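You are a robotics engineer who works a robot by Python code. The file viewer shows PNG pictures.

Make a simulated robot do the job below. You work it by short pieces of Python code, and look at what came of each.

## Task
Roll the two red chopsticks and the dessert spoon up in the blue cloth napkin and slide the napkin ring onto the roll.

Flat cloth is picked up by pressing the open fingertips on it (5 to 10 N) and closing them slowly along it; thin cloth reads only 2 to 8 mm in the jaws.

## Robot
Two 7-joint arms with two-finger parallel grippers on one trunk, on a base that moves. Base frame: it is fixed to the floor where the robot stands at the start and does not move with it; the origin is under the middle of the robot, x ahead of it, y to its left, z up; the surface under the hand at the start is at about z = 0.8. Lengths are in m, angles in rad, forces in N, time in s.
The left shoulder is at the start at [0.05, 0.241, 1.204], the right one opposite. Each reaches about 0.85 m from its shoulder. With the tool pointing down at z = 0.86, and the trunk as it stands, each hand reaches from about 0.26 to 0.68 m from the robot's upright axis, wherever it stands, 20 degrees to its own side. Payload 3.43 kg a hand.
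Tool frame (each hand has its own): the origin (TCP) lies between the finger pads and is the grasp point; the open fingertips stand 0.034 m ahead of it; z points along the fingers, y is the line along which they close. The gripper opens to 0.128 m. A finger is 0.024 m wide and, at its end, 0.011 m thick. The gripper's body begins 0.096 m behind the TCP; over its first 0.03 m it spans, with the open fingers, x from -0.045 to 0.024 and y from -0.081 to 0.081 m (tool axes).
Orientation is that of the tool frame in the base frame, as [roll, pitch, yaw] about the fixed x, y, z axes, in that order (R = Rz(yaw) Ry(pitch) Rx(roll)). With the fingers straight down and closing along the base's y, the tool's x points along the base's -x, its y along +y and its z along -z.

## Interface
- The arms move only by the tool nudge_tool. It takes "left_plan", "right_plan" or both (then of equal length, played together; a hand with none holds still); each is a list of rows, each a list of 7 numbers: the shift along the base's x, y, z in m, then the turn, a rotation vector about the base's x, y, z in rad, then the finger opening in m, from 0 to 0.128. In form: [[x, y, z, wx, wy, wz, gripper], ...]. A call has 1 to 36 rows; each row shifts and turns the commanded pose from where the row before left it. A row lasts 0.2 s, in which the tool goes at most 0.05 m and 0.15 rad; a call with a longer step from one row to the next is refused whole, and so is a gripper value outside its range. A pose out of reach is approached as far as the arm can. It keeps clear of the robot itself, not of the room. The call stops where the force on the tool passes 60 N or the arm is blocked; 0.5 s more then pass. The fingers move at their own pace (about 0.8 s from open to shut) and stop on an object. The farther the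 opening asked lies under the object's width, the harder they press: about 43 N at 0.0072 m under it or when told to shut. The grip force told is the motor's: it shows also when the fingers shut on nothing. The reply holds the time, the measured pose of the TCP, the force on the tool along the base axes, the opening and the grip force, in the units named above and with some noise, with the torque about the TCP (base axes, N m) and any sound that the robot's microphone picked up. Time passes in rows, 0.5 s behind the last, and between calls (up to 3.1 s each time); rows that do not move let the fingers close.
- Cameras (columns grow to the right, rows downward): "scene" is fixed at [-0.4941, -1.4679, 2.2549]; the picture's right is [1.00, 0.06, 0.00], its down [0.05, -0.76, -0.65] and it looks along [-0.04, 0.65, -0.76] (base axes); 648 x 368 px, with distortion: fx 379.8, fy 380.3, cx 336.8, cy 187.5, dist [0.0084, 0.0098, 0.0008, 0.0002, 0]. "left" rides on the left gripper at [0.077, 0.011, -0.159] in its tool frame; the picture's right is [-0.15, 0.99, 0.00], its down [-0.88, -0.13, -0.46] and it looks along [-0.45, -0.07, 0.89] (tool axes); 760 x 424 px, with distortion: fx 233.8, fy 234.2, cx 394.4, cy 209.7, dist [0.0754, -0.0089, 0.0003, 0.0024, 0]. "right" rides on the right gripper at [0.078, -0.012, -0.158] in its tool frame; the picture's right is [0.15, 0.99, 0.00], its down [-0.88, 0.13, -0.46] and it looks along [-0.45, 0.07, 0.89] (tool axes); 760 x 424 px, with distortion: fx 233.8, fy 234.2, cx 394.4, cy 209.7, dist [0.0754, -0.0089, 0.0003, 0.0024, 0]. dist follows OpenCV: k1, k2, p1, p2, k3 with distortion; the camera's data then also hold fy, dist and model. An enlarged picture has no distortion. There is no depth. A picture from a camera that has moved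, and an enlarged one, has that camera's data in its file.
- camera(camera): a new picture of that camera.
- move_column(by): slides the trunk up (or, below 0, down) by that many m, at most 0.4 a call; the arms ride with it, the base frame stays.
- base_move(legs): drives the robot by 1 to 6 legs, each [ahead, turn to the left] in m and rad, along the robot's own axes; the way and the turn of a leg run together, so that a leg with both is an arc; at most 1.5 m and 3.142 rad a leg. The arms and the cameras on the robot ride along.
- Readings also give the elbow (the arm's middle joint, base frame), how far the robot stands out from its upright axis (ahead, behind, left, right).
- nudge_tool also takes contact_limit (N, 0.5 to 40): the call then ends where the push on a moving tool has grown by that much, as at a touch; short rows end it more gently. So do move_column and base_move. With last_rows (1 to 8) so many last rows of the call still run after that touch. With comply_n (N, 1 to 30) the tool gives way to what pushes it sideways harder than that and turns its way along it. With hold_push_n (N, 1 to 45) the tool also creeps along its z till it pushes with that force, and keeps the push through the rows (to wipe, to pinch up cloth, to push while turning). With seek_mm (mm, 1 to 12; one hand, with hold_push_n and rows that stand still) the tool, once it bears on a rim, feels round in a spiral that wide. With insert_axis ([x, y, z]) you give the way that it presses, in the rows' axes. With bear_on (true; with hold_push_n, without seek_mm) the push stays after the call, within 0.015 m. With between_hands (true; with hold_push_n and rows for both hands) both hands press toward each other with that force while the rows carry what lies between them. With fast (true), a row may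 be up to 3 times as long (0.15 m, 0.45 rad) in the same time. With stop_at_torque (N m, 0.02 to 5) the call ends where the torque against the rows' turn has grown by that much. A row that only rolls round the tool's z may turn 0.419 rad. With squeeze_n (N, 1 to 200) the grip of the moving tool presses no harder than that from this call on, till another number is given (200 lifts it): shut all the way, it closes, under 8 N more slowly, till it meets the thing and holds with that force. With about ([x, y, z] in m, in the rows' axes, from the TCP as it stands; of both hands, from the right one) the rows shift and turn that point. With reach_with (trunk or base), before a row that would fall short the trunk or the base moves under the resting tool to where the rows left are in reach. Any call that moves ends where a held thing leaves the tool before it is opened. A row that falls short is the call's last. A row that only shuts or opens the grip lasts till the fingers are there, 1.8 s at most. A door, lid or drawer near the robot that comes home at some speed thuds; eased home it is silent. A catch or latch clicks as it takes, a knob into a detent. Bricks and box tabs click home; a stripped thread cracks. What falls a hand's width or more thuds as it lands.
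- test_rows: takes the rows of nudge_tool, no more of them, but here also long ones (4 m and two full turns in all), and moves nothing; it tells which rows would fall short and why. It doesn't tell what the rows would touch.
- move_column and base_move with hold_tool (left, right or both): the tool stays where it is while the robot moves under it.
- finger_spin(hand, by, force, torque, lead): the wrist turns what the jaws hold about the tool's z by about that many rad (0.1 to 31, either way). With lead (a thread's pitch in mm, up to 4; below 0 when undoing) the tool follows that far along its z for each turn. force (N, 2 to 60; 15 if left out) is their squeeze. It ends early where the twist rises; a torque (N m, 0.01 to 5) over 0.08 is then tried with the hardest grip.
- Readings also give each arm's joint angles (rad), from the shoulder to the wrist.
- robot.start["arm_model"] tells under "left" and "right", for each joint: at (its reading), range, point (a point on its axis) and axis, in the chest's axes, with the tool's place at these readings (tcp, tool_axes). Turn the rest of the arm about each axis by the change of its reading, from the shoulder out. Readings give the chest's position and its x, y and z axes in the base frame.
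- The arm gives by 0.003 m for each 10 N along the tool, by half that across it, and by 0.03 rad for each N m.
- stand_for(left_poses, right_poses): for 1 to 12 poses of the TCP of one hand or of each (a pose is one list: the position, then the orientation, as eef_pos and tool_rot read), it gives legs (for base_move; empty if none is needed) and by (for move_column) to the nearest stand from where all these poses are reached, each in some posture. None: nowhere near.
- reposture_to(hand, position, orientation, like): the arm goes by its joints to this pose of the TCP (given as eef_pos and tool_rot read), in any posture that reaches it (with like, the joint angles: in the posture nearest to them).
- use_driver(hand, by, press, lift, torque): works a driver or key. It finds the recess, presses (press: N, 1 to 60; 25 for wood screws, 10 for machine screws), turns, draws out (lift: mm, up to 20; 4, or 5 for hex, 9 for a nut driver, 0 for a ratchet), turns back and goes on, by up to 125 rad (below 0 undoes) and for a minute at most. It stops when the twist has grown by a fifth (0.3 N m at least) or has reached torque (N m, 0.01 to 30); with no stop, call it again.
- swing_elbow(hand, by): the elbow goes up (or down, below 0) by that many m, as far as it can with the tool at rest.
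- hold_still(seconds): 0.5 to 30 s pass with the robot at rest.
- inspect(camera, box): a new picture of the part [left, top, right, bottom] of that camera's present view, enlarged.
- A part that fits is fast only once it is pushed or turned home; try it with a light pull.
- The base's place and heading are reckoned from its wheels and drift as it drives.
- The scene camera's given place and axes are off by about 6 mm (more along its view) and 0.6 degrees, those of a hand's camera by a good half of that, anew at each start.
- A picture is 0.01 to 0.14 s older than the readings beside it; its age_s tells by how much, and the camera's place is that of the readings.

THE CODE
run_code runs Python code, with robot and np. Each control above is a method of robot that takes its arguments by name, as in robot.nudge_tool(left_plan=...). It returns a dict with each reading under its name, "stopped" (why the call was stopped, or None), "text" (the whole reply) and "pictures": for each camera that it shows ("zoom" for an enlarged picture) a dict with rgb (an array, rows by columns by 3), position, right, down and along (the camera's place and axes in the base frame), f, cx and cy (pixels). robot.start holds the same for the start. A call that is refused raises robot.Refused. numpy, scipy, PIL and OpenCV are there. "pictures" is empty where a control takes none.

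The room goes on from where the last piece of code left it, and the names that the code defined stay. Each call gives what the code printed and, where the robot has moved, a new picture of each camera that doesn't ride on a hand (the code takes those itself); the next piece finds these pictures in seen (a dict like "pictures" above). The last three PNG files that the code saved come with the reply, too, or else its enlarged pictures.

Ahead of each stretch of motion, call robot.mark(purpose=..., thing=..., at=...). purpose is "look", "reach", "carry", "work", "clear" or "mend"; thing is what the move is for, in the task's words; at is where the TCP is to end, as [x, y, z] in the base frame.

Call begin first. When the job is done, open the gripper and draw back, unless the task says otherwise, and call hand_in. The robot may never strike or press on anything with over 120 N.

Request:
begin()

```text
The code runs in /workdir/runs/start0.
clock: 0.0
left_eef_pos: [0.3551, 0.1119, 1.194]
left_tool_rot: [-3.14, -0.001, 3.141]
left_force: [-0.4, 0.8, 0.5]
left_ft_torque: [0.01, -0.05, -0.01]
left_gripper_width: 0.1278
left_gripper_force: 0.1
left_joint angles: [2.142, 0.567, -1.492, 1.838, 2.152, -1.794, 1.358]
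left_elbow: [0.2778, 0.3916, 1.351]
right_eef_pos: [0.2904, -0.5363, 1.1703]
right_tool_rot: [3.141, 0.001, 3.142]
right_force: [0.1, 0.3, 0.8]
right_ft_torque: [0.0, 0.0, 0.0]
right_gripper_width: 0.1281
right_gripper_force: 0.1
right_joint angles: [2.115, -0.07, 1.415, 1.702, 1.004, 1.669, 1.436]
right_elbow: [0.3154, -0.2386, 1.3674]
trunk travel left (down, up): [-0.375, 0.026]
robot x, y, heading: [-0.0006, 0.0039, 0.002]
stands out: [0.401, 0.28, 0.45, 0.617]
chest position: [-0.0006, 0.0008, 1.2037]
chest axes: [[1.0, 0.0, 0.0], [0.0, 1.0, 0.0], [0.0, 0.0, 1.0]]
at 0 s; pictures: scene
```

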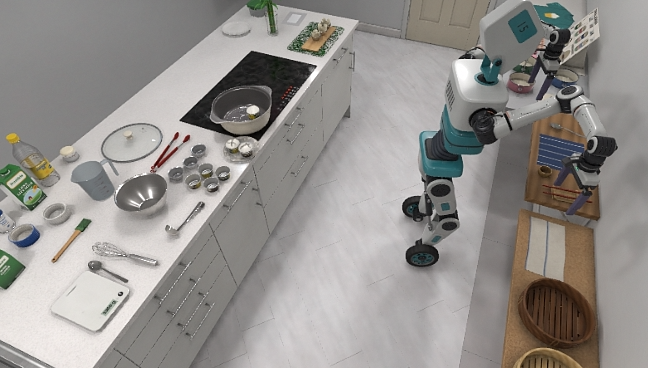

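```python
from PIL import Image
import cv2
print(robot.start.keys())
print(robot.start['arm_model'])
z=robot.inspect(camera='scene', box=[500,100,620,230])
Image.fromarray(z['pictures']['zoom']['rgb']).save('z0.png')
L=robot.camera(camera='left'); R=robot.camera(camera='right')
Image.fromarray(L['pictures']['left']['rgb']).save('l0.png')
Image.fromarray(R['pictures']['right']['rgb']).save('r0.png')
print(L['text'])
print({k:v for k,v in L['pictures']['left'].items() if k!='rgb'})
print({k:v for k,v in z['pictures']['zoom'].items() if k!='rgb'}, z['pictures']['zoom']['rgb'].shape)
```

```text
dict_keys(['stopped', 'text', 'clock', 'left_eef_pos', 'left_tool_rot', 'left_force', 'left_ft_torque', 'left_gripper_width', 'left_gripper_force', 'left_joint angles', 'left_elbow', 'right_eef_pos', 'right_tool_rot', 'right_force', 'right_ft_torque', 'right_gripper_width', 'right_gripper_force', 'right_joint angles', 'right_elbow', 'trunk travel left (down, up)', 'robot x, y, heading', 'stands out', 'chest position', 'chest axes', 'pictures', 'arm_model'])
{'left': {'at': [2.14239, 0.5681, -1.49243, 1.83853, 2.15112, -1.79455, 1.35699], 'range': [[-1.15192, 2.96706], [-0.40143, 2.56563], [-2.56563, 2.56563], [0.03491, 2.51327], [-2.86234, 2.86234], [-2.00713, 2.00713], [-3.00197, 3.00197]], 'point': [[0.05, 0.1767, 0.0], [0.05, 0.2411, 0.0], [0.1159, 0.2912, 0.0424], [0.278, 0.3911, 0.1485], [0.3136, 0.3056, 0.1805], [0.3558, 0.1112, 0.226], [0.3558, 0.1112, 0.171]], 'axis': [[0.0, -1.0, 0.0], [-0.5409, 0.0, 0.8411], [-0.709, -0.538, -0.456], [0.5747, -0.066, -0.8157], [-0.2067, 0.9527, -0.2227], [-0.9773, -0.2118, 0.0008], [0.0006, 0.0009, 1.0]], 'slides': [False, False, False, False, False, False, False], 'tcp': [0.3556, 0.111, -0.01], 'tool_axes': [[-1.0, 0.0004, 0.0006], [0.0004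, 1.0, -0.0009], [-0.0006, -0.0009, -1.0]]}, 'right': {'at': [2.11569, -0.06946, 1.41564, 1.70239, 1.00322, 1.66906, 1.43606], 'range': [[-1.15192, 2.96706], [-0.40143, 2.56563], [-2.56563, 2.56563], [0.03491, 2.51327], [-2.86234, 2.86234], [-2.00713, 2.00713], [-3.00197, 3.00197]], 'point': [[0.05, -0.1768, 0.0], [0.05, -0.2412, 0.0], [0.1293, -0.2347, 0.0481], [0.314, -0.2393, 0.1637], [0.3181, -0.3352, 0.1838], [0.2909, -0.5364, 0.2038], [0.2909, -0.5364, 0.1488]], 'axis': [[0.0, -1.0, 0.0], [0.5184, 0.0, -0.8552], [0.8531, 0.0694, 0.5171], [0.5213, -0.1541, -0.8393], [-0.1332, -0.9862, 0.0983], [0.991, -0.1339, -0.0005], [-0.0005, -0.0001, -1.0]], 'slides': [False, False, False, False, False, False, False], 'tcp': [0.2908, -0.5364, -0.0322], 'tool_axes': [[-1.0, -0.0004, 0.0005], [-0.0004, 1.0, -0.0001], [-0.0005, -0.0001, -1.0]]}}
taken
{'position': array([0.2795, 0.1237, 1.3525]), 'right': array([ 1.471e-01,  9.892e-01, -1.000e-04]), 'down': array([ 0.881 , -0.1309,  0.4547]), 'along': array([ 0.4497, -0.067 , -0.8906]), 'f': 233.8, 'cx': 394.4, 'cy': 209.7, 'fy': 234.2, 'dist': array([ 0.0754, -0.0089,  0.0003,  0.0024,  0.    ]), 'model': 'radial', 'age_s': 0.028}
{'position': array([-0.4941, -1.4679,  2.2549]), 'right': array([0.9982, 0.0605, 0.    ]), 'down': array([ 0.0459, -0.7571, -0.6517]), 'along': array([-0.0394,  0.6505, -0.7585]), 'f': 1091.3, 'cx': -312.7, 'cy': 250.5, 'age_s': 0.049} (372, 648, 3)
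at 0 s; pictures: z0.png, l0.png, r0.png
```

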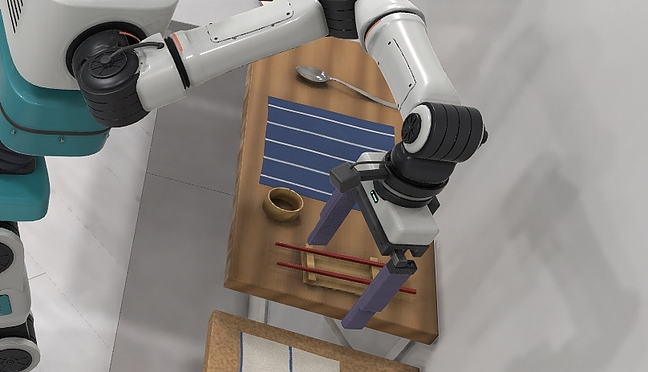

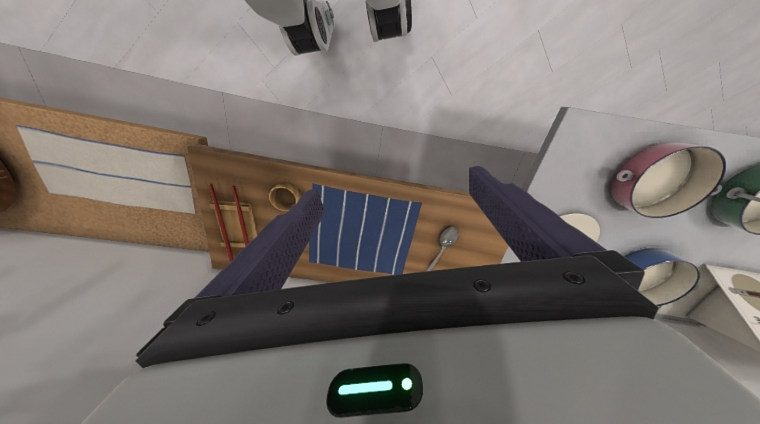

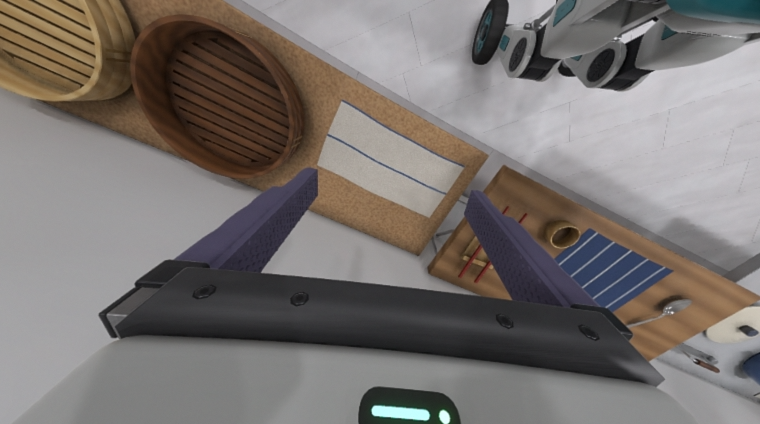

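```python
def zoom(cam, box, name):
    z=robot.inspect(camera=cam, box=box)['pictures']['zoom']
    Image.fromarray(z['rgb']).save(name)
    return z
zl=zoom('left',[180,140,340,290],'zl.png')
zl2=zoom('left',[290,160,510,300],'zl2.png')
zr=zoom('right',[420,160,760,370],'zr.png')
for q in (zl,zl2,zr): print({k:v for k,v in q.items() if k!='rgb'}, q['rgb'].shape)
```

```text
{'position': array([0.2795, 0.1237, 1.3525]), 'right': array([ 1.471e-01,  9.892e-01, -1.000e-04]), 'down': array([ 0.881 , -0.1309,  0.4547]), 'along': array([ 0.4497, -0.067 , -0.8906]), 'f': 664.9, 'cx': 747.9, 'cy': 196.1, 'age_s': 0.028} (422, 760, 3)
{'position': array([0.2795, 0.1237, 1.3525]), 'right': array([ 1.471e-01,  9.892e-01, -1.000e-04]), 'down': array([ 0.881 , -0.1309,  0.4547]), 'along': array([ 0.4497, -0.067 , -0.8906]), 'f': 711.1, 'cx': 364.7, 'cy': 150.2, 'age_s': 0.028} (422, 760, 3)
{'position': array([ 0.2133, -0.5492,  1.3291]), 'right': array([-1.464e-01,  9.893e-01,  1.000e-04]), 'down': array([0.8807, 0.1304, 0.4554]), 'along': array([ 0.4504,  0.0667, -0.8903]), 'f': 482.3, 'cx': 19.1, 'cy': 101.8, 'age_s': 0.045} (422, 760, 3)
at 0 s; pictures: zl.png, zl2.png, zr.png
```

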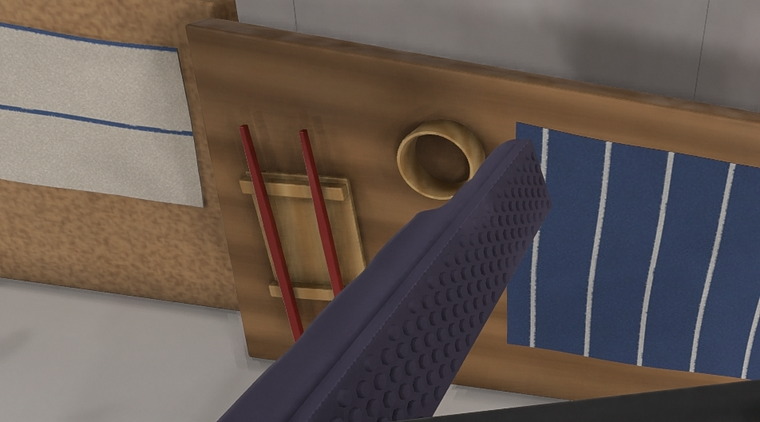

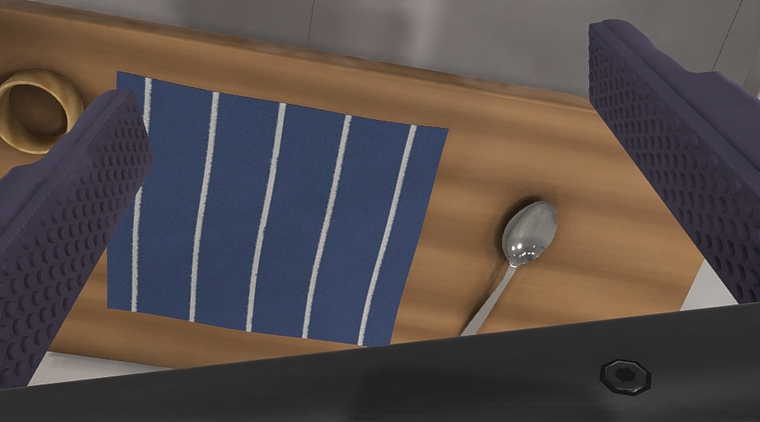

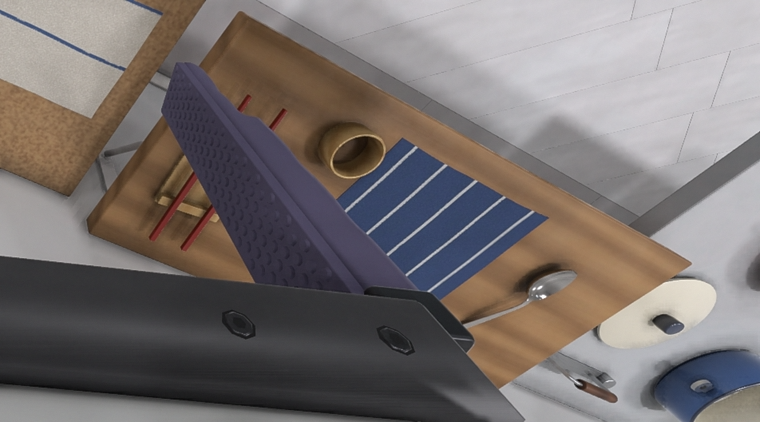

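```python
def ray(p,u,v):
    if 'dist' in p and p['dist'] is not None:
        K=np.array([[p['f'],0,p['cx']],[0,p.get('fy',p['f']),p['cy']],[0,0,1]])
        xy=cv2.undistortPoints(np.array([[[u,v]]],float),K,np.array(p['dist']))[0,0]
    else:
        xy=[(u-p['cx'])/p['f'],(v-p['cy'])/p['f']]
    d=np.array(p['right'])*xy[0]+np.array(p['down'])*xy[1]+np.array(p['along'])
    return np.array(p['position']),d/np.linalg.norm(d)
def onz(p,u,v,z):
    o,d=ray(p,u,v); return o+d*(z-o[2])/d[2]
def tri(*obs):
    A=np.zeros((3,3));b=np.zeros(3);rs=[]
    for p,u,v in obs:
        o,d=ray(p,u,v);M=np.eye(3)-np.outer(d,d);A+=M;b+=M@o;rs.append((o,M))
    X=np.linalg.solve(A,b)
    return X,[round(float(np.linalg.norm(M@(X-o))),4) for o,M in rs]
def proj(p,X):
    d=np.array(X)-p['position'];x=d@p['right']/(d@p['along']);y=d@p['down']/(d@p['along'])
    if 'dist' in p:
        k1,k2,p1,p2,k3=p['dist'];r2=x*x+y*y;f=1+k1*r2+k2*r2*r2
        x,y=x*f+2*p1*x*y+p2*(r2+2*x*x),y*f+p1*(r2+2*y*y)+2*p2*x*y
    return np.array([p['f']*x+p['cx'],p.get('fy',p['f'])*y+p['cy']])
np.set_printoptions(precision=4,suppress=True)
zs=z['pictures']['zoom']
print('nap near right',tri((zl,516,122),(zl2,117,71),(zr,402,138),(zs,259,183)))
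print('nap near left',tri((zl2,448,128),(zr,548,217),(zs,268,96)))
print('chop1 near',tri((zl,244,126),(zr,249,96),(zs,277,264)))
print('chop2 near',tri((zl,303,131),(zr,285,110),(zs,276,244)))
print('table corner near right',tri((zl,187,26),(zr,240,12),(zs,225,281)))
print('table corner far right',tri((zl,249,356),(zr,88,226),(zs,438,337)))
for zz in (0.78,0.8):
    print(zz)
    for n,(p,u,v) in dict(nr=(zl2,117,71),nl=(zl2,448,128),fr=(zl2,107,307),fl=(zl2,390,345),sp=(zl2,530,232)).items(): print(n,onz(p,u,v,zz))
zs1=zoom('scene',[525,105,600,215],'zs1.png')
zs2=zoom('scene',[440,20,648,368],'zs2.png')
```

```text
nap near right (array([ 0.4302, -0.0777,  0.8735]), [0.0021, 0.0021, 0.009, 0.0091])
nap near left (array([0.5084, 0.1535, 0.8754]), [0.0032, 0.0088, 0.0095])
chop1 near (array([ 0.3985, -0.275 ,  0.8869]), [0.0027, 0.0079, 0.0076])
chop2 near (array([ 0.4085, -0.2322,  0.8878]), [0.0026, 0.0081, 0.0077])
table corner near right (array([ 0.3215, -0.2993,  0.8619]), [0.0068, 0.0113, 0.0116])
table corner far right (array([ 0.6148, -0.3962,  0.869 ]), [0.0051, 0.0111, 0.0076])
0.78
nr [ 0.4622 -0.1178  0.78  ]
nl [0.5575 0.1572 0.78  ]
fr [ 0.7074 -0.2054  0.78  ]
fl [0.7999 0.0731 0.78  ]
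sp [0.6792 0.2247 0.78  ]
0.8
nr [ 0.4558 -0.1093  0.8   ]
nl [0.5478 0.156  0.8   ]
fr [ 0.6924 -0.1939  0.8   ]
fl [0.7817 0.0749 0.8   ]
sp [0.6652 0.2212 0.8   ]
at 0 s; pictures: zs1.png, zs2.png
```

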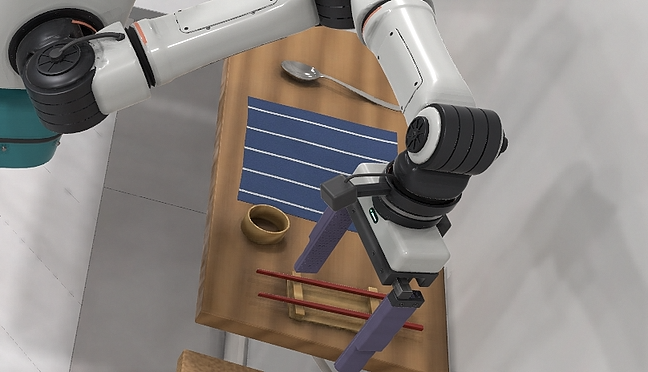

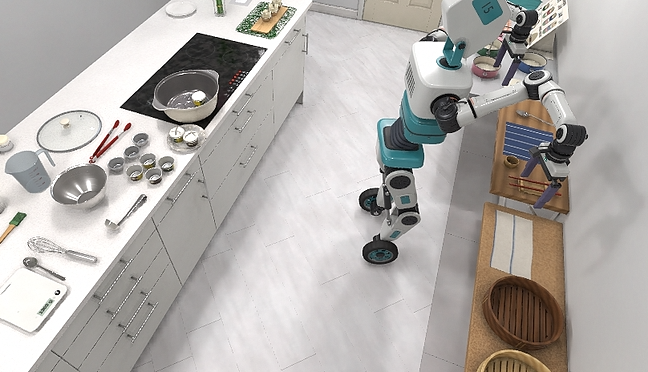

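```python
print('nap near right',tri((zl,516,122),(zr,402,138)))
print('nap near left',tri((zl2,448,128),(zr,548,217)))
print('chop1 near',tri((zl,244,126),(zr,249,96)))
print('chop2 near',tri((zl,303,131),(zr,285,110)))
print('table corner near right',tri((zl,187,26),(zr,240,12)))
print('table corner far right',tri((zl,249,356),(zr,88,226)))
print('spoon',tri((zl2,545,201),(zr,576,275)))
def topdown(p,z,x0,x1,y0,y1,s=1000):
    # image up = +x, image left = +y
    H=int((x1-x0)*s);W=int((y1-y0)*s)
    X=x1-(np.arange(H)+.5)/s;Y=y1-(np.arange(W)+.5)/s
    XX,YY=np.meshgrid(X,Y,indexing='ij')
    d=np.stack([XX,YY,np.full_like(XX,z)],-1)-p['position']
    w=d@p['along'];x=d@p['right']/w;y=d@p['down']/w
    if 'dist' in p:
        k1,k2,p1,p2,k3=p['dist'];r2=x*x+y*y;f=1+k1*r2+k2*r2*r2
        x,y=x*f+2*p1*x*y+p2*(r2+2*x*x),y*f+p1*(r2+2*y*y)+2*p2*x*y
    u=p['f']*x+p['cx'];v=p.get('fy',p['f'])*y+p['cy']
    u[w<=0]=-1
    return cv2.remap(p['rgb'],u.astype(np.float32),v.astype(np.float32),cv2.INTER_CUBIC)
def grid(im,x0,x1,y0,y1,s=1000,step=0.05):
    im=im.copy()
    for x in np.arange(np.ceil(x0/step)*step,x1,step):
        r=int((x1-x)*s);cv2.line(im,(0,r),(12,r),(255,255,0),1);cv2.putText(im,'%.2f'%x,(14,r+4),0,0.35,(255,255,0),1)
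        for y in np.arange(np.ceil(y0/step)*step,y1,step):
            cv2.circle(im,(int((y1-y)*s),r),1,(0,255,0),-1)
    for y in np.arange(np.ceil(y0/step)*step,y1,step):
        c=int((y1-y)*s);cv2.line(im,(c,0),(c,10),(255,255,0),1);cv2.putText(im,'%.2f'%y,(c-14,22),0,0.35,(255,255,0),1)
    return im
B=(0.25,0.9,-0.5,0.5)
Image.fromarray(grid(topdown(L['pictures']['left'],0.865,*B),*B)).save('tl.png')
Image.fromarray(grid(topdown(zr,0.865,*B),*B)).save('tr.png')
Image.fromarray(grid(topdown(zs,0.865,*B),*B)).save('ts.png')
```

```text
nap near right (array([ 0.4326, -0.0815,  0.8652]), [0.0022, 0.0022])
nap near left (array([0.5125, 0.1523, 0.8666]), [0.0027, 0.0027])
chop1 near (array([ 0.401 , -0.2799,  0.8799]), [0.002, 0.002])
chop2 near (array([ 0.411 , -0.2368,  0.8808]), [0.0021, 0.0021])
table corner near right (array([ 0.325 , -0.3067,  0.852 ]), [0.0043, 0.0043])
table corner far right (array([ 0.6197, -0.4018,  0.8599]), [0.0061, 0.0061])
spoon (array([0.5789, 0.2188, 0.8848]), [0.0002, 0.0002])
at 0 s; pictures: tl.png, tr.png, ts.png
```

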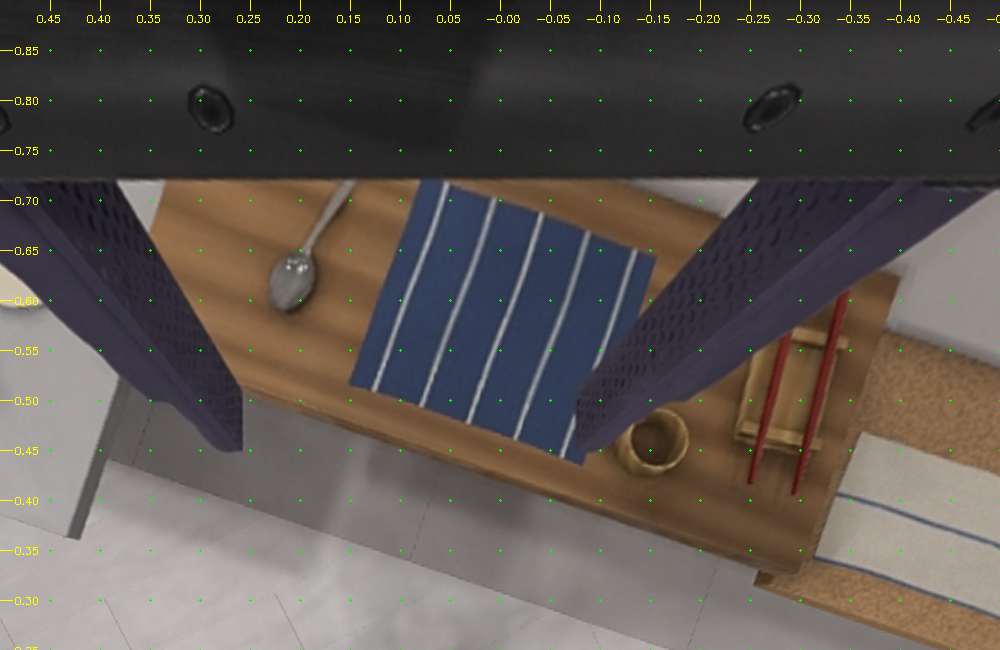

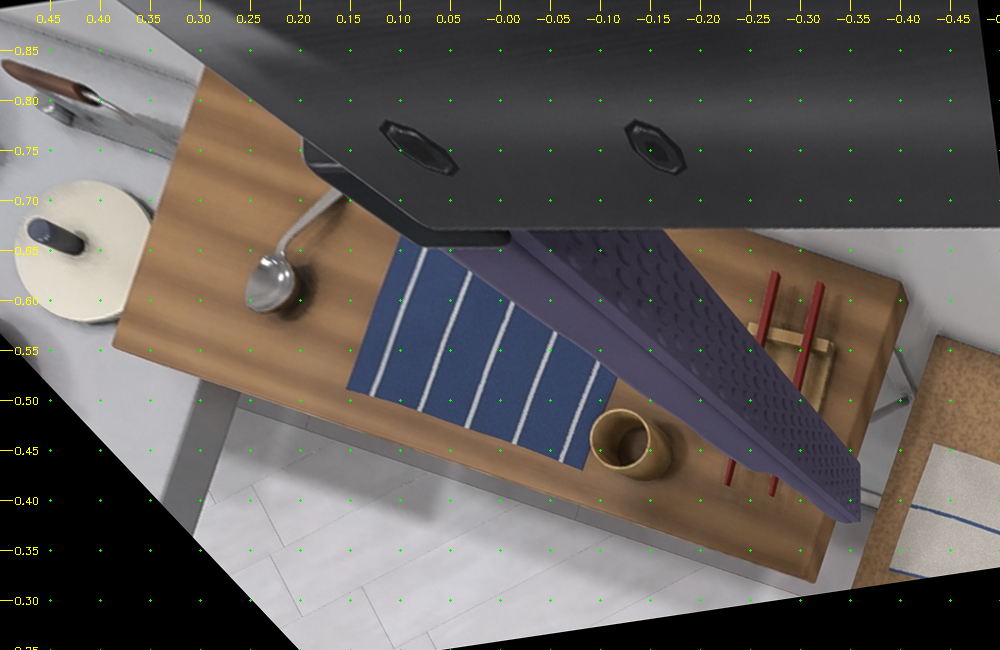

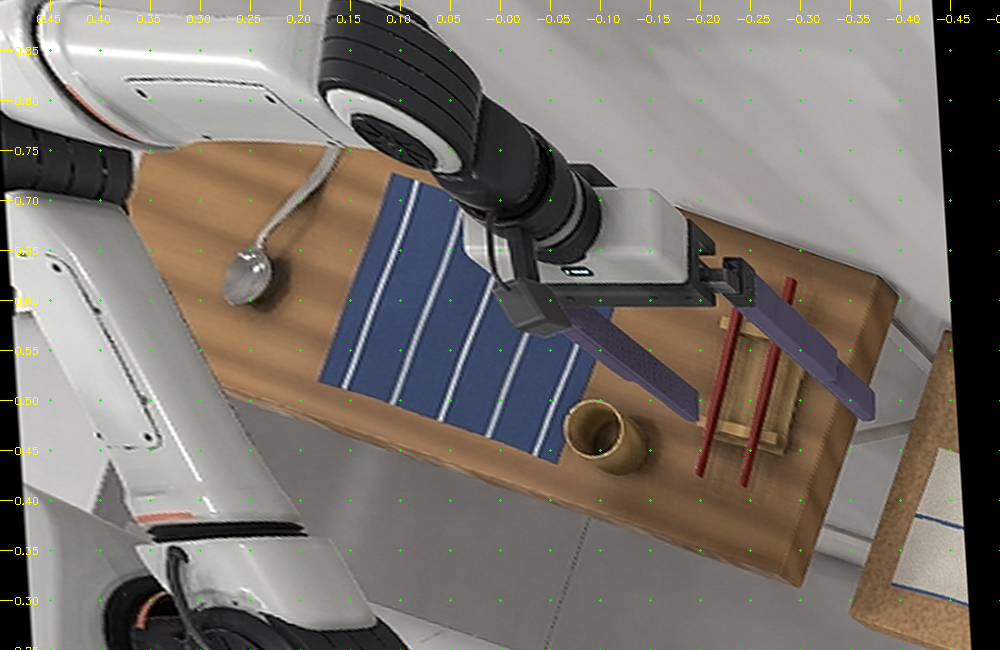

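```python
a1=zoom('left',[255,175,315,220],'a1.png')
a2=zoom('right',[535,210,595,260],'a2.png')
a3=zoom('right',[610,285,710,335],'a3.png')
for q in (a1,a2,a3): print({k:v for k,v in q.items() if k in('f','cx','cy')}, q['rgb'].shape)
```

```text
{'f': 2212.4, 'cx': 1399.2, 'cy': 325.2} (422, 760, 3)
{'f': 2031.9, 'cx': -1040.8, 'cy': -2.1} (422, 760, 3)
{'f': 2022.1, 'cx': -1723.3, 'cy': -588.8} (422, 760, 3)
at 0 s; pictures: a1.png, a2.png, a3.png
```

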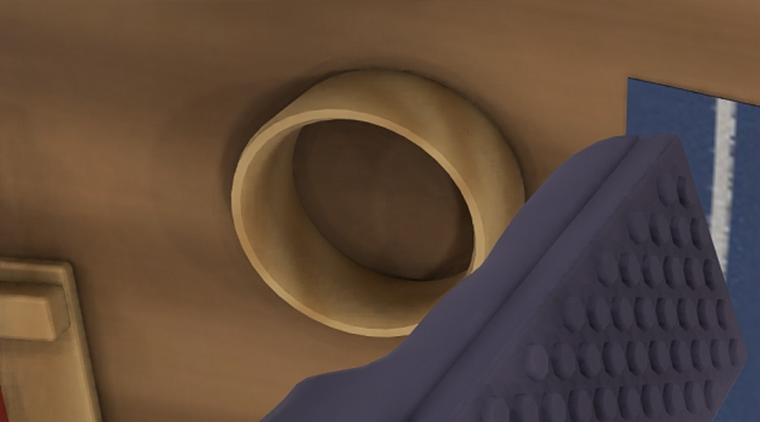

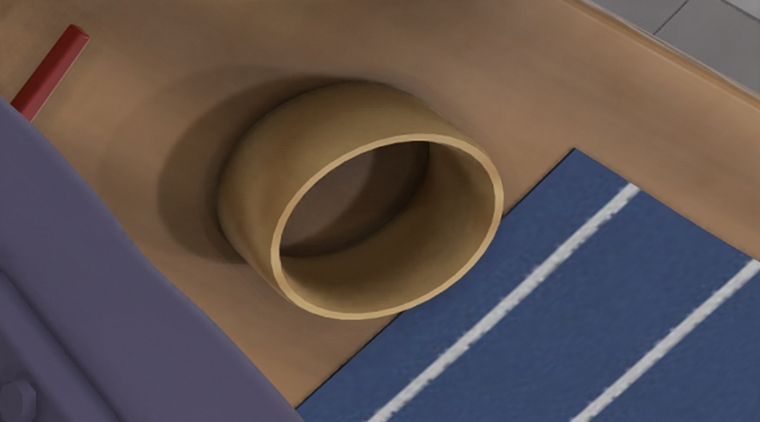

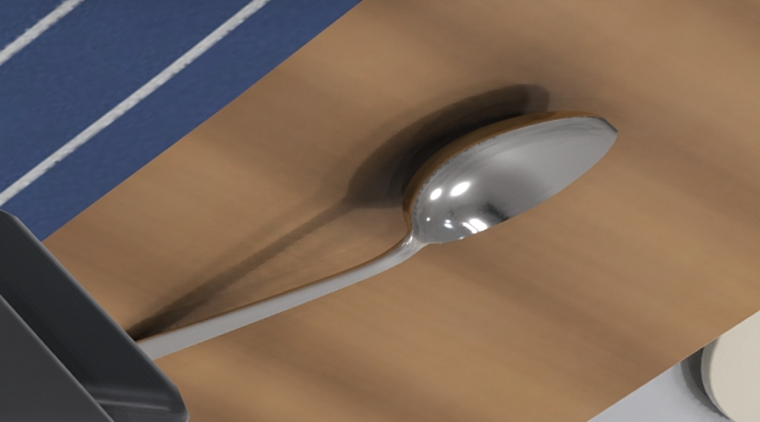

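```python
b1=zoom('left',[410,215,480,280],'b1.png')
b2=zoom('left',[195,175,275,270],'b2.png')
b3=zoom('scene',[540,112,600,145],'b3.png')
for q in (b1,b2,b3): print({k:v for k,v in q.items() if k in('f','cx','cy')}, q['rgb'].shape)
```

```text
{'f': 1528.2, 'cx': 53.0, 'cy': -34.1} (422, 760, 3)
{'f': 1059.1, 'cx': 1079.3, 'cy': 154.2} (422, 760, 3)
{'f': 4170.9, 'cx': -2223.1, 'cy': 831.2} (372, 648, 3)
at 0 s; pictures: b1.png, b2.png, b3.png
```

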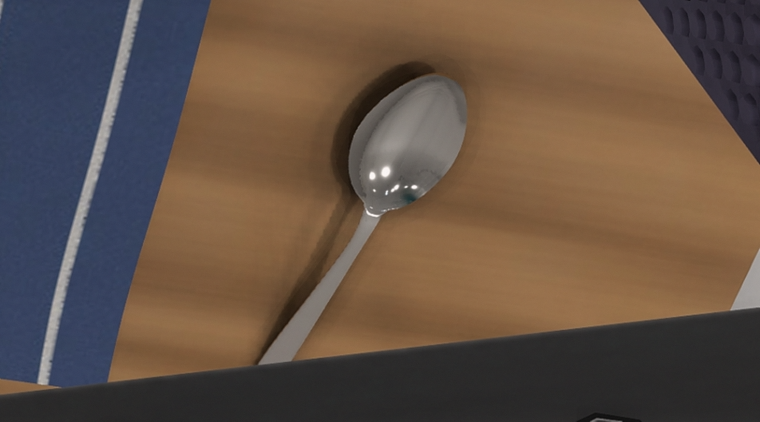

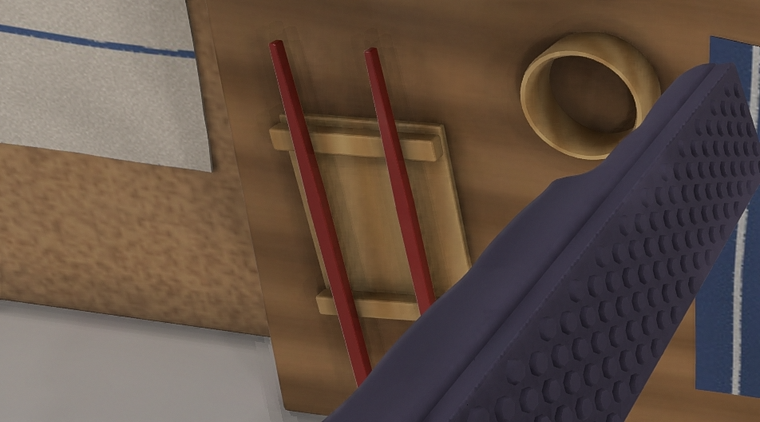

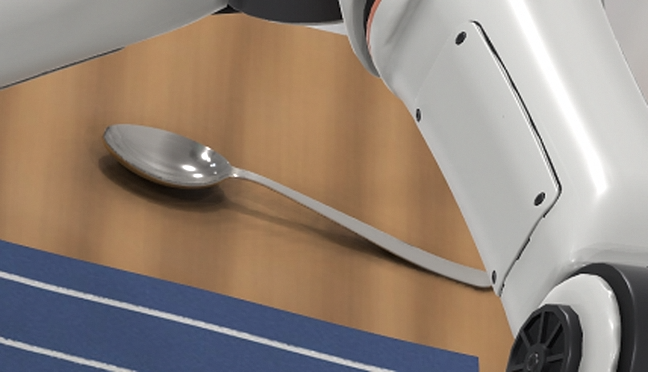

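```python
from scipy.optimize import least_squares
def fitc(P):
    P=np.array(P)[:,:2];A=np.c_[2*P,np.ones(len(P))];s=np.linalg.lstsq(A,(P**2).sum(1),rcond=None)[0]
    return s[:2],np.sqrt(s[2]+s[:2]@s[:2])
o1=[(232,200),(250,148),(330,109),(400,121),(460,175),(485,235),(380,337),(300,313),(250,260)]
i1=[(241,200),(258,153),(330,119),(398,130),(452,180),(475,237),(380,328),(303,305),(257,256)]
o2=[(271,260),(300,195),(360,147),(425,134),(480,152),(504,195),(470,268),(400,312),(350,320),(295,302)]
i2=[(279,260),(306,200),(363,154),(425,141),(476,158),(496,195),(465,263),(398,305),(350,313),(300,296)]
for zz in (0.89,0.895,0.90,0.905):
    print(zz,[fitc([onz(p,u,v,zz) for u,v in pts]) for p,pts in ((a1,o1),(a1,i1),(a2,o2),(a2,i2))])
bi1=[(300,128),(294,165),(315,225),(370,268),(420,281),(460,275)]
bi2=[(428,150),(425,185),(390,228),(340,253),(295,257)]
for zz in (0.86,0.865): print(zz,fitc([onz(a1,u,v,zz) for u,v in bi1]),fitc([onz(a2,u,v,zz) for u,v in bi2]))
print('corner',tri((a1,628,77),(a2,576,148)))
print('spoon tip',tri((b1,442,74),(a3,617,128)),'neck',tri((b1,372,215),(a3,413,240)))
print('bowl w',onz(b1,360,122,0.882),onz(b1,452,168,0.882))
print('handle',onz(b1,275,364,0.868), onz(b1,258,364,0.868),onz(b1,292,361,0.868))
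for n,(u,v) in dict(tip=(104,130),neck=(233,173),end=(492,282)).items(): print(n,onz(b3,u,v,0.885),onz(b3,u,v,0.868))
print('chop far',onz(zr,153,238,0.882),onz(zr,184,248,0.882))
print('chop near',onz(zr,249,96,0.880),onz(zr,285,110,0.880))
print('chop w',onz(b2,330,290,0.882),onz(b2,349,288,0.882))
```

```text
0.89 [(array([ 0.4527, -0.1432]), np.float64(0.028727469181843192)), (array([ 0.4526, -0.1434]), np.float64(0.02645155905551529)), (array([ 0.4479, -0.1424]), np.float64(0.028420517003497073)), (array([ 0.4478, -0.1423]), np.float64(0.02627012931646666))]
0.895 [(array([ 0.4508, -0.1403]), np.float64(0.028416901947443857)), (array([ 0.4507, -0.1405]), np.float64(0.026165596254910453)), (array([ 0.4452, -0.147 ]), np.float64(0.028096894628139357)), (array([ 0.4451, -0.147 ]), np.float64(0.025970993250460882))]
0.9 [(array([ 0.4489, -0.1375]), np.float64(0.02810633471304626)), (array([ 0.4488, -0.1376]), np.float64(0.025879633454310304)), (array([ 0.4425, -0.1516]), np.float64(0.027773272252786363)), (array([ 0.4424, -0.1516]), np.float64(0.02567185718445679))]
0.905 [(array([ 0.4471, -0.1346]), np.float64(0.027795767478653446)), (array([ 0.4469, -0.1347]), np.float64(0.025593670653709034)), (array([ 0.4399, -0.1563]), np.float64(0.02744964987743522)), (array([ 0.4398, -0.1562]), np.float64(0.025372721118455534))]
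0.86 (array([ 0.4548, -0.1461]), np.float64(0.0260829951111043)) (array([ 0.4519, -0.1352]), np.float64(0.024207713567047692))
0.865 (array([ 0.453 , -0.1434]), np.float64(0.025818193130279464)) (array([ 0.4494, -0.1397]), np.float64(0.02394969061279963))
corner (array([ 0.4319, -0.0812,  0.8654]), [0.0024, 0.0024])
spoon tip (array([0.5771, 0.2194, 0.8846]), [0.0016, 0.0016]) neck (array([0.6336, 0.1915, 0.8837]), [0.0033, 0.0033])
bowl w [0.5968 0.1897 0.882 ] [0.622  0.2223 0.882 ]
handle [0.7191 0.1504 0.868 ] [0.7181 0.1435 0.868 ] [0.7185 0.1575 0.868 ]
tip [0.5821 0.2452 0.885 ] [0.5955 0.2665 0.868 ]
neck [0.6366 0.2153 0.885 ] [0.6506 0.2362 0.868 ]
end [0.7366 0.14   0.885 ] [0.7519 0.16   0.868 ]
chop far [ 0.5998 -0.3272  0.882 ] [ 0.6099 -0.285   0.882 ]
chop near [ 0.3988 -0.2801  0.88  ] [ 0.4091 -0.2366  0.88  ]
chop w [ 0.5388 -0.3193  0.882 ] [ 0.539  -0.3087  0.882 ]
at 0 s; pictures: none, as the robot has not moved
```

```python
from scipy.spatial.transform import Rotation as Rot
AM=robot.start['arm_model']
def fk(hand,q,chest=np.array([0,0,1.2037]),full=False):
    m=AM[hand];Rr=np.eye(3);t=np.zeros(3);pts=[]
    for i in range(7):
        a=np.array(m['axis'][i]);a=a/np.linalg.norm(a);p=np.array(m['point'][i])
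        pts.append(Rr@p+t+chest)
        Ri=Rot.from_rotvec(a*(q[i]-m['at'][i])).as_matrix()
        t=t+Rr@(p-Ri@p);Rr=Rr@Ri
    P=Rr@np.array(m['tcp'])+t+chest;Rt=Rr@np.array(m['tool_axes']).T
    return (P,Rt,np.array(pts)) if full else (P,Rt)
def ik(hand,P,Rt,q0,chest=np.array([0,0,1.2037]),w=0.002,elbow=None):
    rg=np.array(AM[hand]['range']);q0=np.clip(q0,rg[:,0]+1e-3,rg[:,1]-1e-3)
    def f(q):
        p,r,pts=fk(hand,q,chest,True)
        e=[p-P,0.3*Rot.from_matrix(r@Rt.T).as_rotvec(),w*(q-q0)]
        if elbow is not None: e.append(0.02*(pts[3]-elbow))
        return np.concatenate(e)
    s=least_squares(f,q0,bounds=(rg[:,0],rg[:,1]))
    return s.x,np.linalg.norm(s.fun[:6])
# table frame
def edgefit(pts):
    P=np.array(pts)[:,:2];c=P.mean(0);d=np.linalg.svd(P-c)[2][0];return c,d*np.sign(d[1])
c,d=edgefit([onz(zr,240,12,.865),onz(zr,465,137,.865),onz(zr,690,263,.865)]);print(c,d,np.degrees(np.arctan2(-d[0],d[1])))
c2,d2=edgefit([onz(zl,187,26,.865),onz(zl2,590,111,.865)]);print(c2,d2,np.degrees(np.arctan2(-d2[0],d2[1])))
TH=np.radians(-18.5)
V=np.array([np.cos(TH),np.sin(TH),0]);U=np.array([-np.sin(TH),np.cos(TH),0]);Z=np.array([0,0,1.])
def W(v,u,z): return v*V+u*U+z*Z
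def T(p): return np.array([p@V,p@U,p[2]])
print('edge',T(np.r_[c,0]),T(np.r_[c2,0]))
for n,(u,v) in dict(nr=(117,71),nl=(448,128),fr=(107,307),fl=(390,345)).items(): print(n,T(onz(zl2,u,v,0.866)))
# spoon profile
ax0=onz(b1,442,74,0.8846);ax1=onz(b1,275,364,0.869);da=(ax1-ax0)*[1,1,0];da/=np.linalg.norm(da);n=np.cross(Z,da)
print('spoon dir',np.degrees(np.arctan2(da[1],da[0])))
ref=onz(b3,104,130,0.8846)
for u,v in [(104,130),(233,173),(270,185),(320,209),(370,235),(420,259),(460,274),(492,281)]:
    o,dd=ray(b3,u,v);X=o+dd*((ref-o)@n)/(dd@n);print('scene',round((X-ref)@da,4),round(X[2],4))
ref=onz(a3,617,128,0.8846)
for u,v in [(617,128),(415,240),(390,259),(340,283),(280,305),(210,327),(150,350)]:
    o,dd=ray(a3,u,v);X=o+dd*((ref-o)@n)/(dd@n);print('right',round((X-ref)@da,4),round(X[2],4))
for h in('left','right'):
    P,Rt,pts=fk(h,AM[h]['at'],full=True);print(h,np.linalg.norm(pts[3]-pts[1]),np.linalg.norm(pts[5]-pts[3]))
```

```text
[0.43   0.0199] [0.3198 0.9475] -18.652104567921786
[ 0.4229 -0.0189] [0.3235 0.9462] -18.874241684040957
edge [0.4015 0.1553 0.    ] [0.4071 0.1163 0.    ]
nr [0.4381 0.0607 0.866 ]
nl [0.4408 0.308  0.866 ]
fr [0.6594 0.0561 0.866 ]
fl [0.6588 0.3056 0.866 ]
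spoon dir -26.369537737787866
scene 0.0 0.8846
scene 0.0625 0.8828
scene 0.0801 0.8825
scene 0.1056 0.8778
scene 0.1316 0.872
scene 0.1569 0.8673
scene 0.176 0.8659
scene 0.19 0.8675
right 0.0 0.8846
right 0.0612 0.8827
right 0.0702 0.8836
right 0.0855 0.8822
right 0.1028 0.879
right 0.1227 0.8742
right 0.1413 0.871
left 0.31070283230122 0.3006710827465788
right 0.31064014550601793 0.30068260674671554
at 0 s; pictures: none, as the robot has not moved
```

```python
TH=np.radians(-18.7)
V=np.array([np.cos(TH),np.sin(TH),0]);U=np.array([-np.sin(TH),np.cos(TH),0])
def rv(a,deg): a=np.array(a,float);return Rot.from_rotvec(a/np.linalg.norm(a)*np.radians(deg)).as_matrix()
def Rdown(yaw): return rv(Z,yaw)@np.diag([-1.,1,-1])
def Rzx(zd,xd):
    zd=np.array(zd,float);zd/=np.linalg.norm(zd);xd=np.array(xd,float);xd=xd-zd*(xd@zd);xd/=np.linalg.norm(xd);return np.c_[xd,np.cross(zd,xd),zd]
def show(h,name,P,Rt,q0,**k):
    q,e=ik(h,P,Rt,q0,**k);pts=fk(h,q,full=True)[2]
    print(h,name,'err %.4f'%e,np.round(q,2),'elbow',np.round(pts[3],2),'wrist',np.round(pts[5],2));return q
ql=np.array(AM['left']['at']);qr=np.array(AM['right']['at'])
ql=show('left','drag',W(.46,.184,.9),Rdown(-18.7),ql)
ql=show('left','pinch',W(.515,.285,.9),Rdown(-18.7),ql)
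qs=show('left','spoon',np.array([.655,.18,.905]),Rdown(-26.4),ql)
for sg in(1,-1):
    q=qs.copy()
    for k in range(1,7):
        yaw=-26.4+( (180+7.7) if sg>0 else (-180+7.7))*k/6
        q,e=ik('left',np.array([.655,.18,.93])*(1-k/6)+W(.48,.235,.92)*k/6,Rdown(yaw),q)
    print(sg,e,np.round(q,2))
qr=show('right','chop',np.array([.51,-.283,.91]),Rdown(-13.3),qr)
for sg in(1,-1):
    q=qr.copy()
    for k in range(1,7):
        yaw=-13.3+( (180-5.4) if sg>0 else (-180-5.4))*k/6
        q,e=ik('right',np.array([.51,-.283,.93])*(1-k/6)+W(.48,.235,.9)*k/6,Rdown(yaw),q)
    print(sg,e,np.round(q,2))
for q0 in ([-.3,.1,0,1.8,0,0,0],[0,.5,-.3,1.8,1,-.5,1]):
    show('left','twirl',W(.368,.235,.873),Rzx(V,U),np.array(q0,float))
```

```text
left drag err 0.0000 [ 1.61  0.2  -1.84  1.37  1.66 -1.32  0.82] elbow [0.36 0.28 1.21] wrist [0.49 0.03 1.14]
left pinch err 0.0000 [ 1.57  0.24 -1.82  1.03  1.7  -1.35  0.45] elbow [0.36 0.3  1.2 ] wrist [0.58 0.1  1.14]
left spoon err 0.0005 [ 1.49  0.   -1.77  0.22  1.75 -1.45 -0.25] elbow [0.36 0.22 1.17] wrist [0.65 0.18 1.14]
1 0.0959129930062754 [ 1.84  0.01 -2.57  0.87  2.71 -1.17  3.  ]
-1 8.16127758669358e-06 [ 1.58  0.28 -1.74  1.29  1.63 -1.41 -2.47]
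right chop err 0.0001 [ 2.03 -0.4   2.51  1.54  1.    0.92  2.64] elbow [ 0.32 -0.13  1.32] wrist [ 0.51 -0.28  1.15]
1 0.08678518363083311 [ 1.45 -0.4   2.57  0.03  0.69  1.5   0.7 ]
-1 0.4363193725838249 [2.91 1.35 2.57 2.51 2.86 0.2  2.59]
left twirl err 0.0000 [-0.52  0.05 -0.24  1.98 -0.78  0.14 -0.87] elbow [-0.09  0.25  0.93] wrist [0.2  0.18 0.87]
left twirl err 0.0001 [-0.01  0.71 -1.04  1.98 -1.47 -0.77  0.32] elbow [0.06 0.43 0.96] wrist [0.2  0.18 0.87]
at 0 s; pictures: none, as the robot has not moved
```

```python
from scipy.interpolate import PchipInterpolator
st=dict(robot.start)
def cur(h):
    return np.array(st[h+'_eef_pos']),Rot.from_euler('xyz',st[h+'_tool_rot']).as_matrix(),float(st[h+'_gripper_width'])
cmd={h:[cur(h)[0],cur(h)[1],0.128] for h in('left','right')}
def logR(Rm): return Rot.from_matrix(Rm).as_rotvec()
def dense(h,wps,start=None,m=60):
    """wps: list of (P,R,g); smooth path through them; returns dense samples"""
    P0,R0,g0=start if start is not None else cmd[h]
    Ps=np.array([P0]+[w[0] for w in wps]);Rs=[R0]+[w[1] for w in wps];gs=np.array([g0]+[w[2] for w in wps])
    dl=[max(np.linalg.norm(Ps[i+1]-Ps[i])/0.05,np.linalg.norm(logR(Rs[i+1]@Rs[i].T))/0.15,1e-3) for i in range(len(wps))]
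    s=np.r_[0,np.cumsum(dl)];ss=np.linspace(0,s[-1],m*len(wps)+1)
    PP=PchipInterpolator(s,Ps)(ss) if len(wps)>1 else np.array([np.interp(ss,s,Ps[:,k]) for k in range(3)]).T
    RR=[]
    for x in ss:
        i=min(np.searchsorted(s,x,side='right')-1,len(wps)-1);f=(x-s[i])/dl[i]
        RR.append(Rot.from_rotvec(f*logR(Rs[i+1]@Rs[i].T)).as_matrix()@Rs[i])
    return PP,RR,np.interp(ss,s,gs)
def rows(h,wps,n=None,step=0.035,ang=0.125,start=None):
    PP,RR,gg=dense(h,wps,start)
    d=[max(np.linalg.norm(PP[i+1]-PP[i])/step,np.linalg.norm(logR(RR[i+1]@RR[i].T))/ang,1e-6) for i in range(len(PP)-1)]
    c=np.r_[0,np.cumsum(d)]
    if n is None: n=max(1,int(np.ceil(c[-1])))
    out=[];Pp,Rp=PP[0],RR[0]
    for k in range(1,n+1):
        x=np.interp(c[-1]*k/n,c,np.arange(len(c)));i=min(int(x),len(c)-2);f=x-i
        P=PP[i]*(1-f)+PP[i+1]*f;Rm=Rot.from_rotvec(f*logR(RR[i+1]@RR[i].T)).as_matrix()@RR[i];g=gg[i]*(1-f)+gg[i+1]*f
        out.append([float(x) for x in np.r_[P-Pp,logR(Rm@Rp.T),np.clip(g,0,0.128)]]);Pp,Rp=P,Rm
    return out
def upd(r,quiet=False):
    for k,v in r.items():
        if k not in('pictures','text'): st[k]=v
    if not quiet:
        print('t',r.get('clock'),'stopped',r.get('stopped'))
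        for h in('left','right'):
            P,Rm,g=cur(h)
            print(' ',h,'vuz',T(P),'cmd-meas',np.round(T(cmd[h][0]-P)*1000,1),'rot',round(np.degrees(np.linalg.norm(logR(cmd[h][1]@Rm.T))),1),'g',g,'gf',st[h+'_gripper_force'],'F',np.round(T(np.array(st[h+'_force'])),1),'q',np.round(st[h+'_joint angles'],2))
    return r
def sync(h): cmd[h][0],cmd[h][1]=cur(h)[:2]
def play(left=None,right=None,**kw):
    pl={}
    for h,rw in(('left',left),('right',right)):
        if rw is not None: pl[h+'_plan']=rw
    r=robot.nudge_tool(**pl,**kw)
    for h,rw in(('left',left),('right',right)):
        if rw is not None:
            for x in rw:
                cmd[h][0]=cmd[h][0]+np.array(x[:3]);cmd[h][1]=Rot.from_rotvec(x[3:6]).as_matrix()@cmd[h][1];cmd[h][2]=x[6]
    upd(r)
    if r['stopped'] or kw.get('hold_push_n') or kw.get('comply_n'):
        print(r['text'][:600])
        for h,rw in(('left',left),('right',right)):
            if rw is not None: sync(h)
    return r
def both(lw,rw,**k):
    n=max(len(rows('left',lw,**k)),len(rows('right',rw,**k)))
    return rows('left',lw,n=n,**k),rows('right',rw,n=n,**k)
def test(h,wps,**k):
    rw=rows(h,wps,step=0.15,ang=0.5,**k);r=robot.test_rows(**{h+'_plan':rw});print(len(rw),r['text'])
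    return r
cg=np.array([.508,-.283,.912])
r=test('right',[(cg+[0,0,.08],Rdown(-13.3),.08),(cg,Rdown(-13.3),.08),(cg+[0,0,.06],Rdown(-13.3),0),(W(.52,.08,.98),Rdown(75),0),(W(.48,.235,.95),Rdown(161.3),0),(W(.48,.235,.90),Rdown(161.3),0)])
print(r.keys())
r=test('left',[(W(.46,.184,.95),Rdown(-18.7),.11),(W(.46,.184,.9),Rdown(-18.7),.11),(W(.425,.184,.9),Rdown(-18.7),.11),(W(.515,.285,.9),Rdown(-18.7),.03),(np.array([.655,.18,.905]),Rdown(-26.4),.03),(W(.52,.3,.96),Rdown(-110),0),(W(.48,.235,.92),Rdown(161.3),0)])
```

```text
11 right hand would fall short: row 3, 4, 5, 6, 7, 8, 9, 10, 11 (row 3: the arm would meet the robot's body; short by 0.096 m and 0.07 rad; another posture of the arm reaches the last pose; with reach_with the robot looks for a place from which the rows are in reach)
dict_keys(['stopped', 'text', 'right hand would fall short', 'pictures'])
11 every row is in reach
at 0 s; pictures: scene
```

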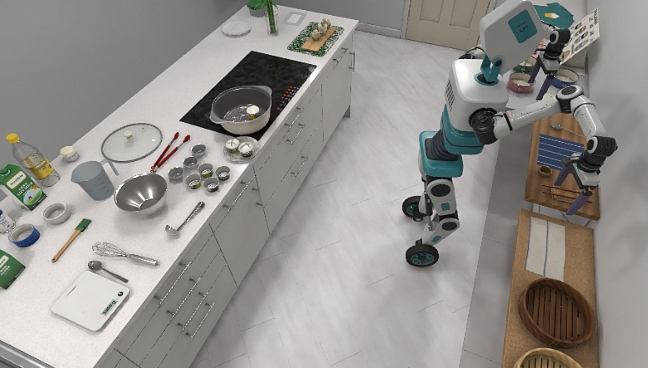

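```python
P0=cmd['right'][0]
app=[(P0*.5+.5*(cg+[0,0,.12]),Rdown(83),.1),(cg+[0,0,.08],Rdown(166.7),.08),(cg,Rdown(166.7),.08),(cg+[0,0,.06],Rdown(166.7),0)]
r=test('right',app)
r=test('right',app+[(W(.52,.08,.98),Rdown(254),0),(W(.48,.235,.95),Rdown(341.3),0),(W(.48,.235,.90),Rdown(341.3),0)])
r=test('right',app+[(W(.52,.08,.98),Rdown(164),0),(W(.48,.235,.95),Rdown(161.3),0),(W(.48,.235,.90),Rdown(161.3),0)])
q=np.array([1.5,.3,1.7,1.4,1.5,1.4,-.5])
for P,Rm,g in app[1:3]+[(W(.52,.08,.98),Rdown(254),0),(W(.48,.235,.90),Rdown(341.3),0)]:
    q=show('right','',P,Rm,q,elbow=np.array([.3,-.4,1.2]))
```

```text
7 right hand would fall short: row 5, 6, 7 (row 5: the arm would meet the robot's body; short by 0.026 m and 0.175 rad; another posture of the arm reaches the last pose; with reach_with the robot looks for a place from which the rows are in reach)
14 right hand would fall short: row 5, 6, 7, 8, 9, 10, 11, 12, 13, 14 (row 5: the arm would meet the robot's body; short by 0.018 m and 0.122 rad; another posture of the arm reaches the last pose; with reach_with the robot looks for a place from which the rows are in reach)
10 right hand would fall short: row 5, 6, 7, 8, 9, 10 (row 5: the arm would meet the robot's body; short by 0.02 m and 0.14 rad; another posture of the arm reaches the last pose; with reach_with the robot looks for a place from which the rows are in reach)
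right  err 0.0002 [ 2.25 -0.37  2.57  1.57  0.81  1.02 -0.4 ] elbow [ 0.29 -0.14  1.37] wrist [ 0.51 -0.28  1.23]
right  err 0.0001 [ 2.07 -0.37  2.57  1.55  0.94  0.88 -0.47] elbow [ 0.32 -0.14  1.33] wrist [ 0.51 -0.28  1.15]
right  err 0.0878 [ 1.85 -0.4   2.57  0.63  0.72  1.51 -1.27] elbow [ 0.33 -0.13  1.27] wrist [ 0.63 -0.11  1.21]
right  err 0.0868 [ 1.45 -0.4   2.57  0.03  0.69  1.5  -2.45] elbow [ 0.34 -0.13  1.15] wrist [ 0.61 -0.01  1.13]
at 0 s; pictures: scene
```

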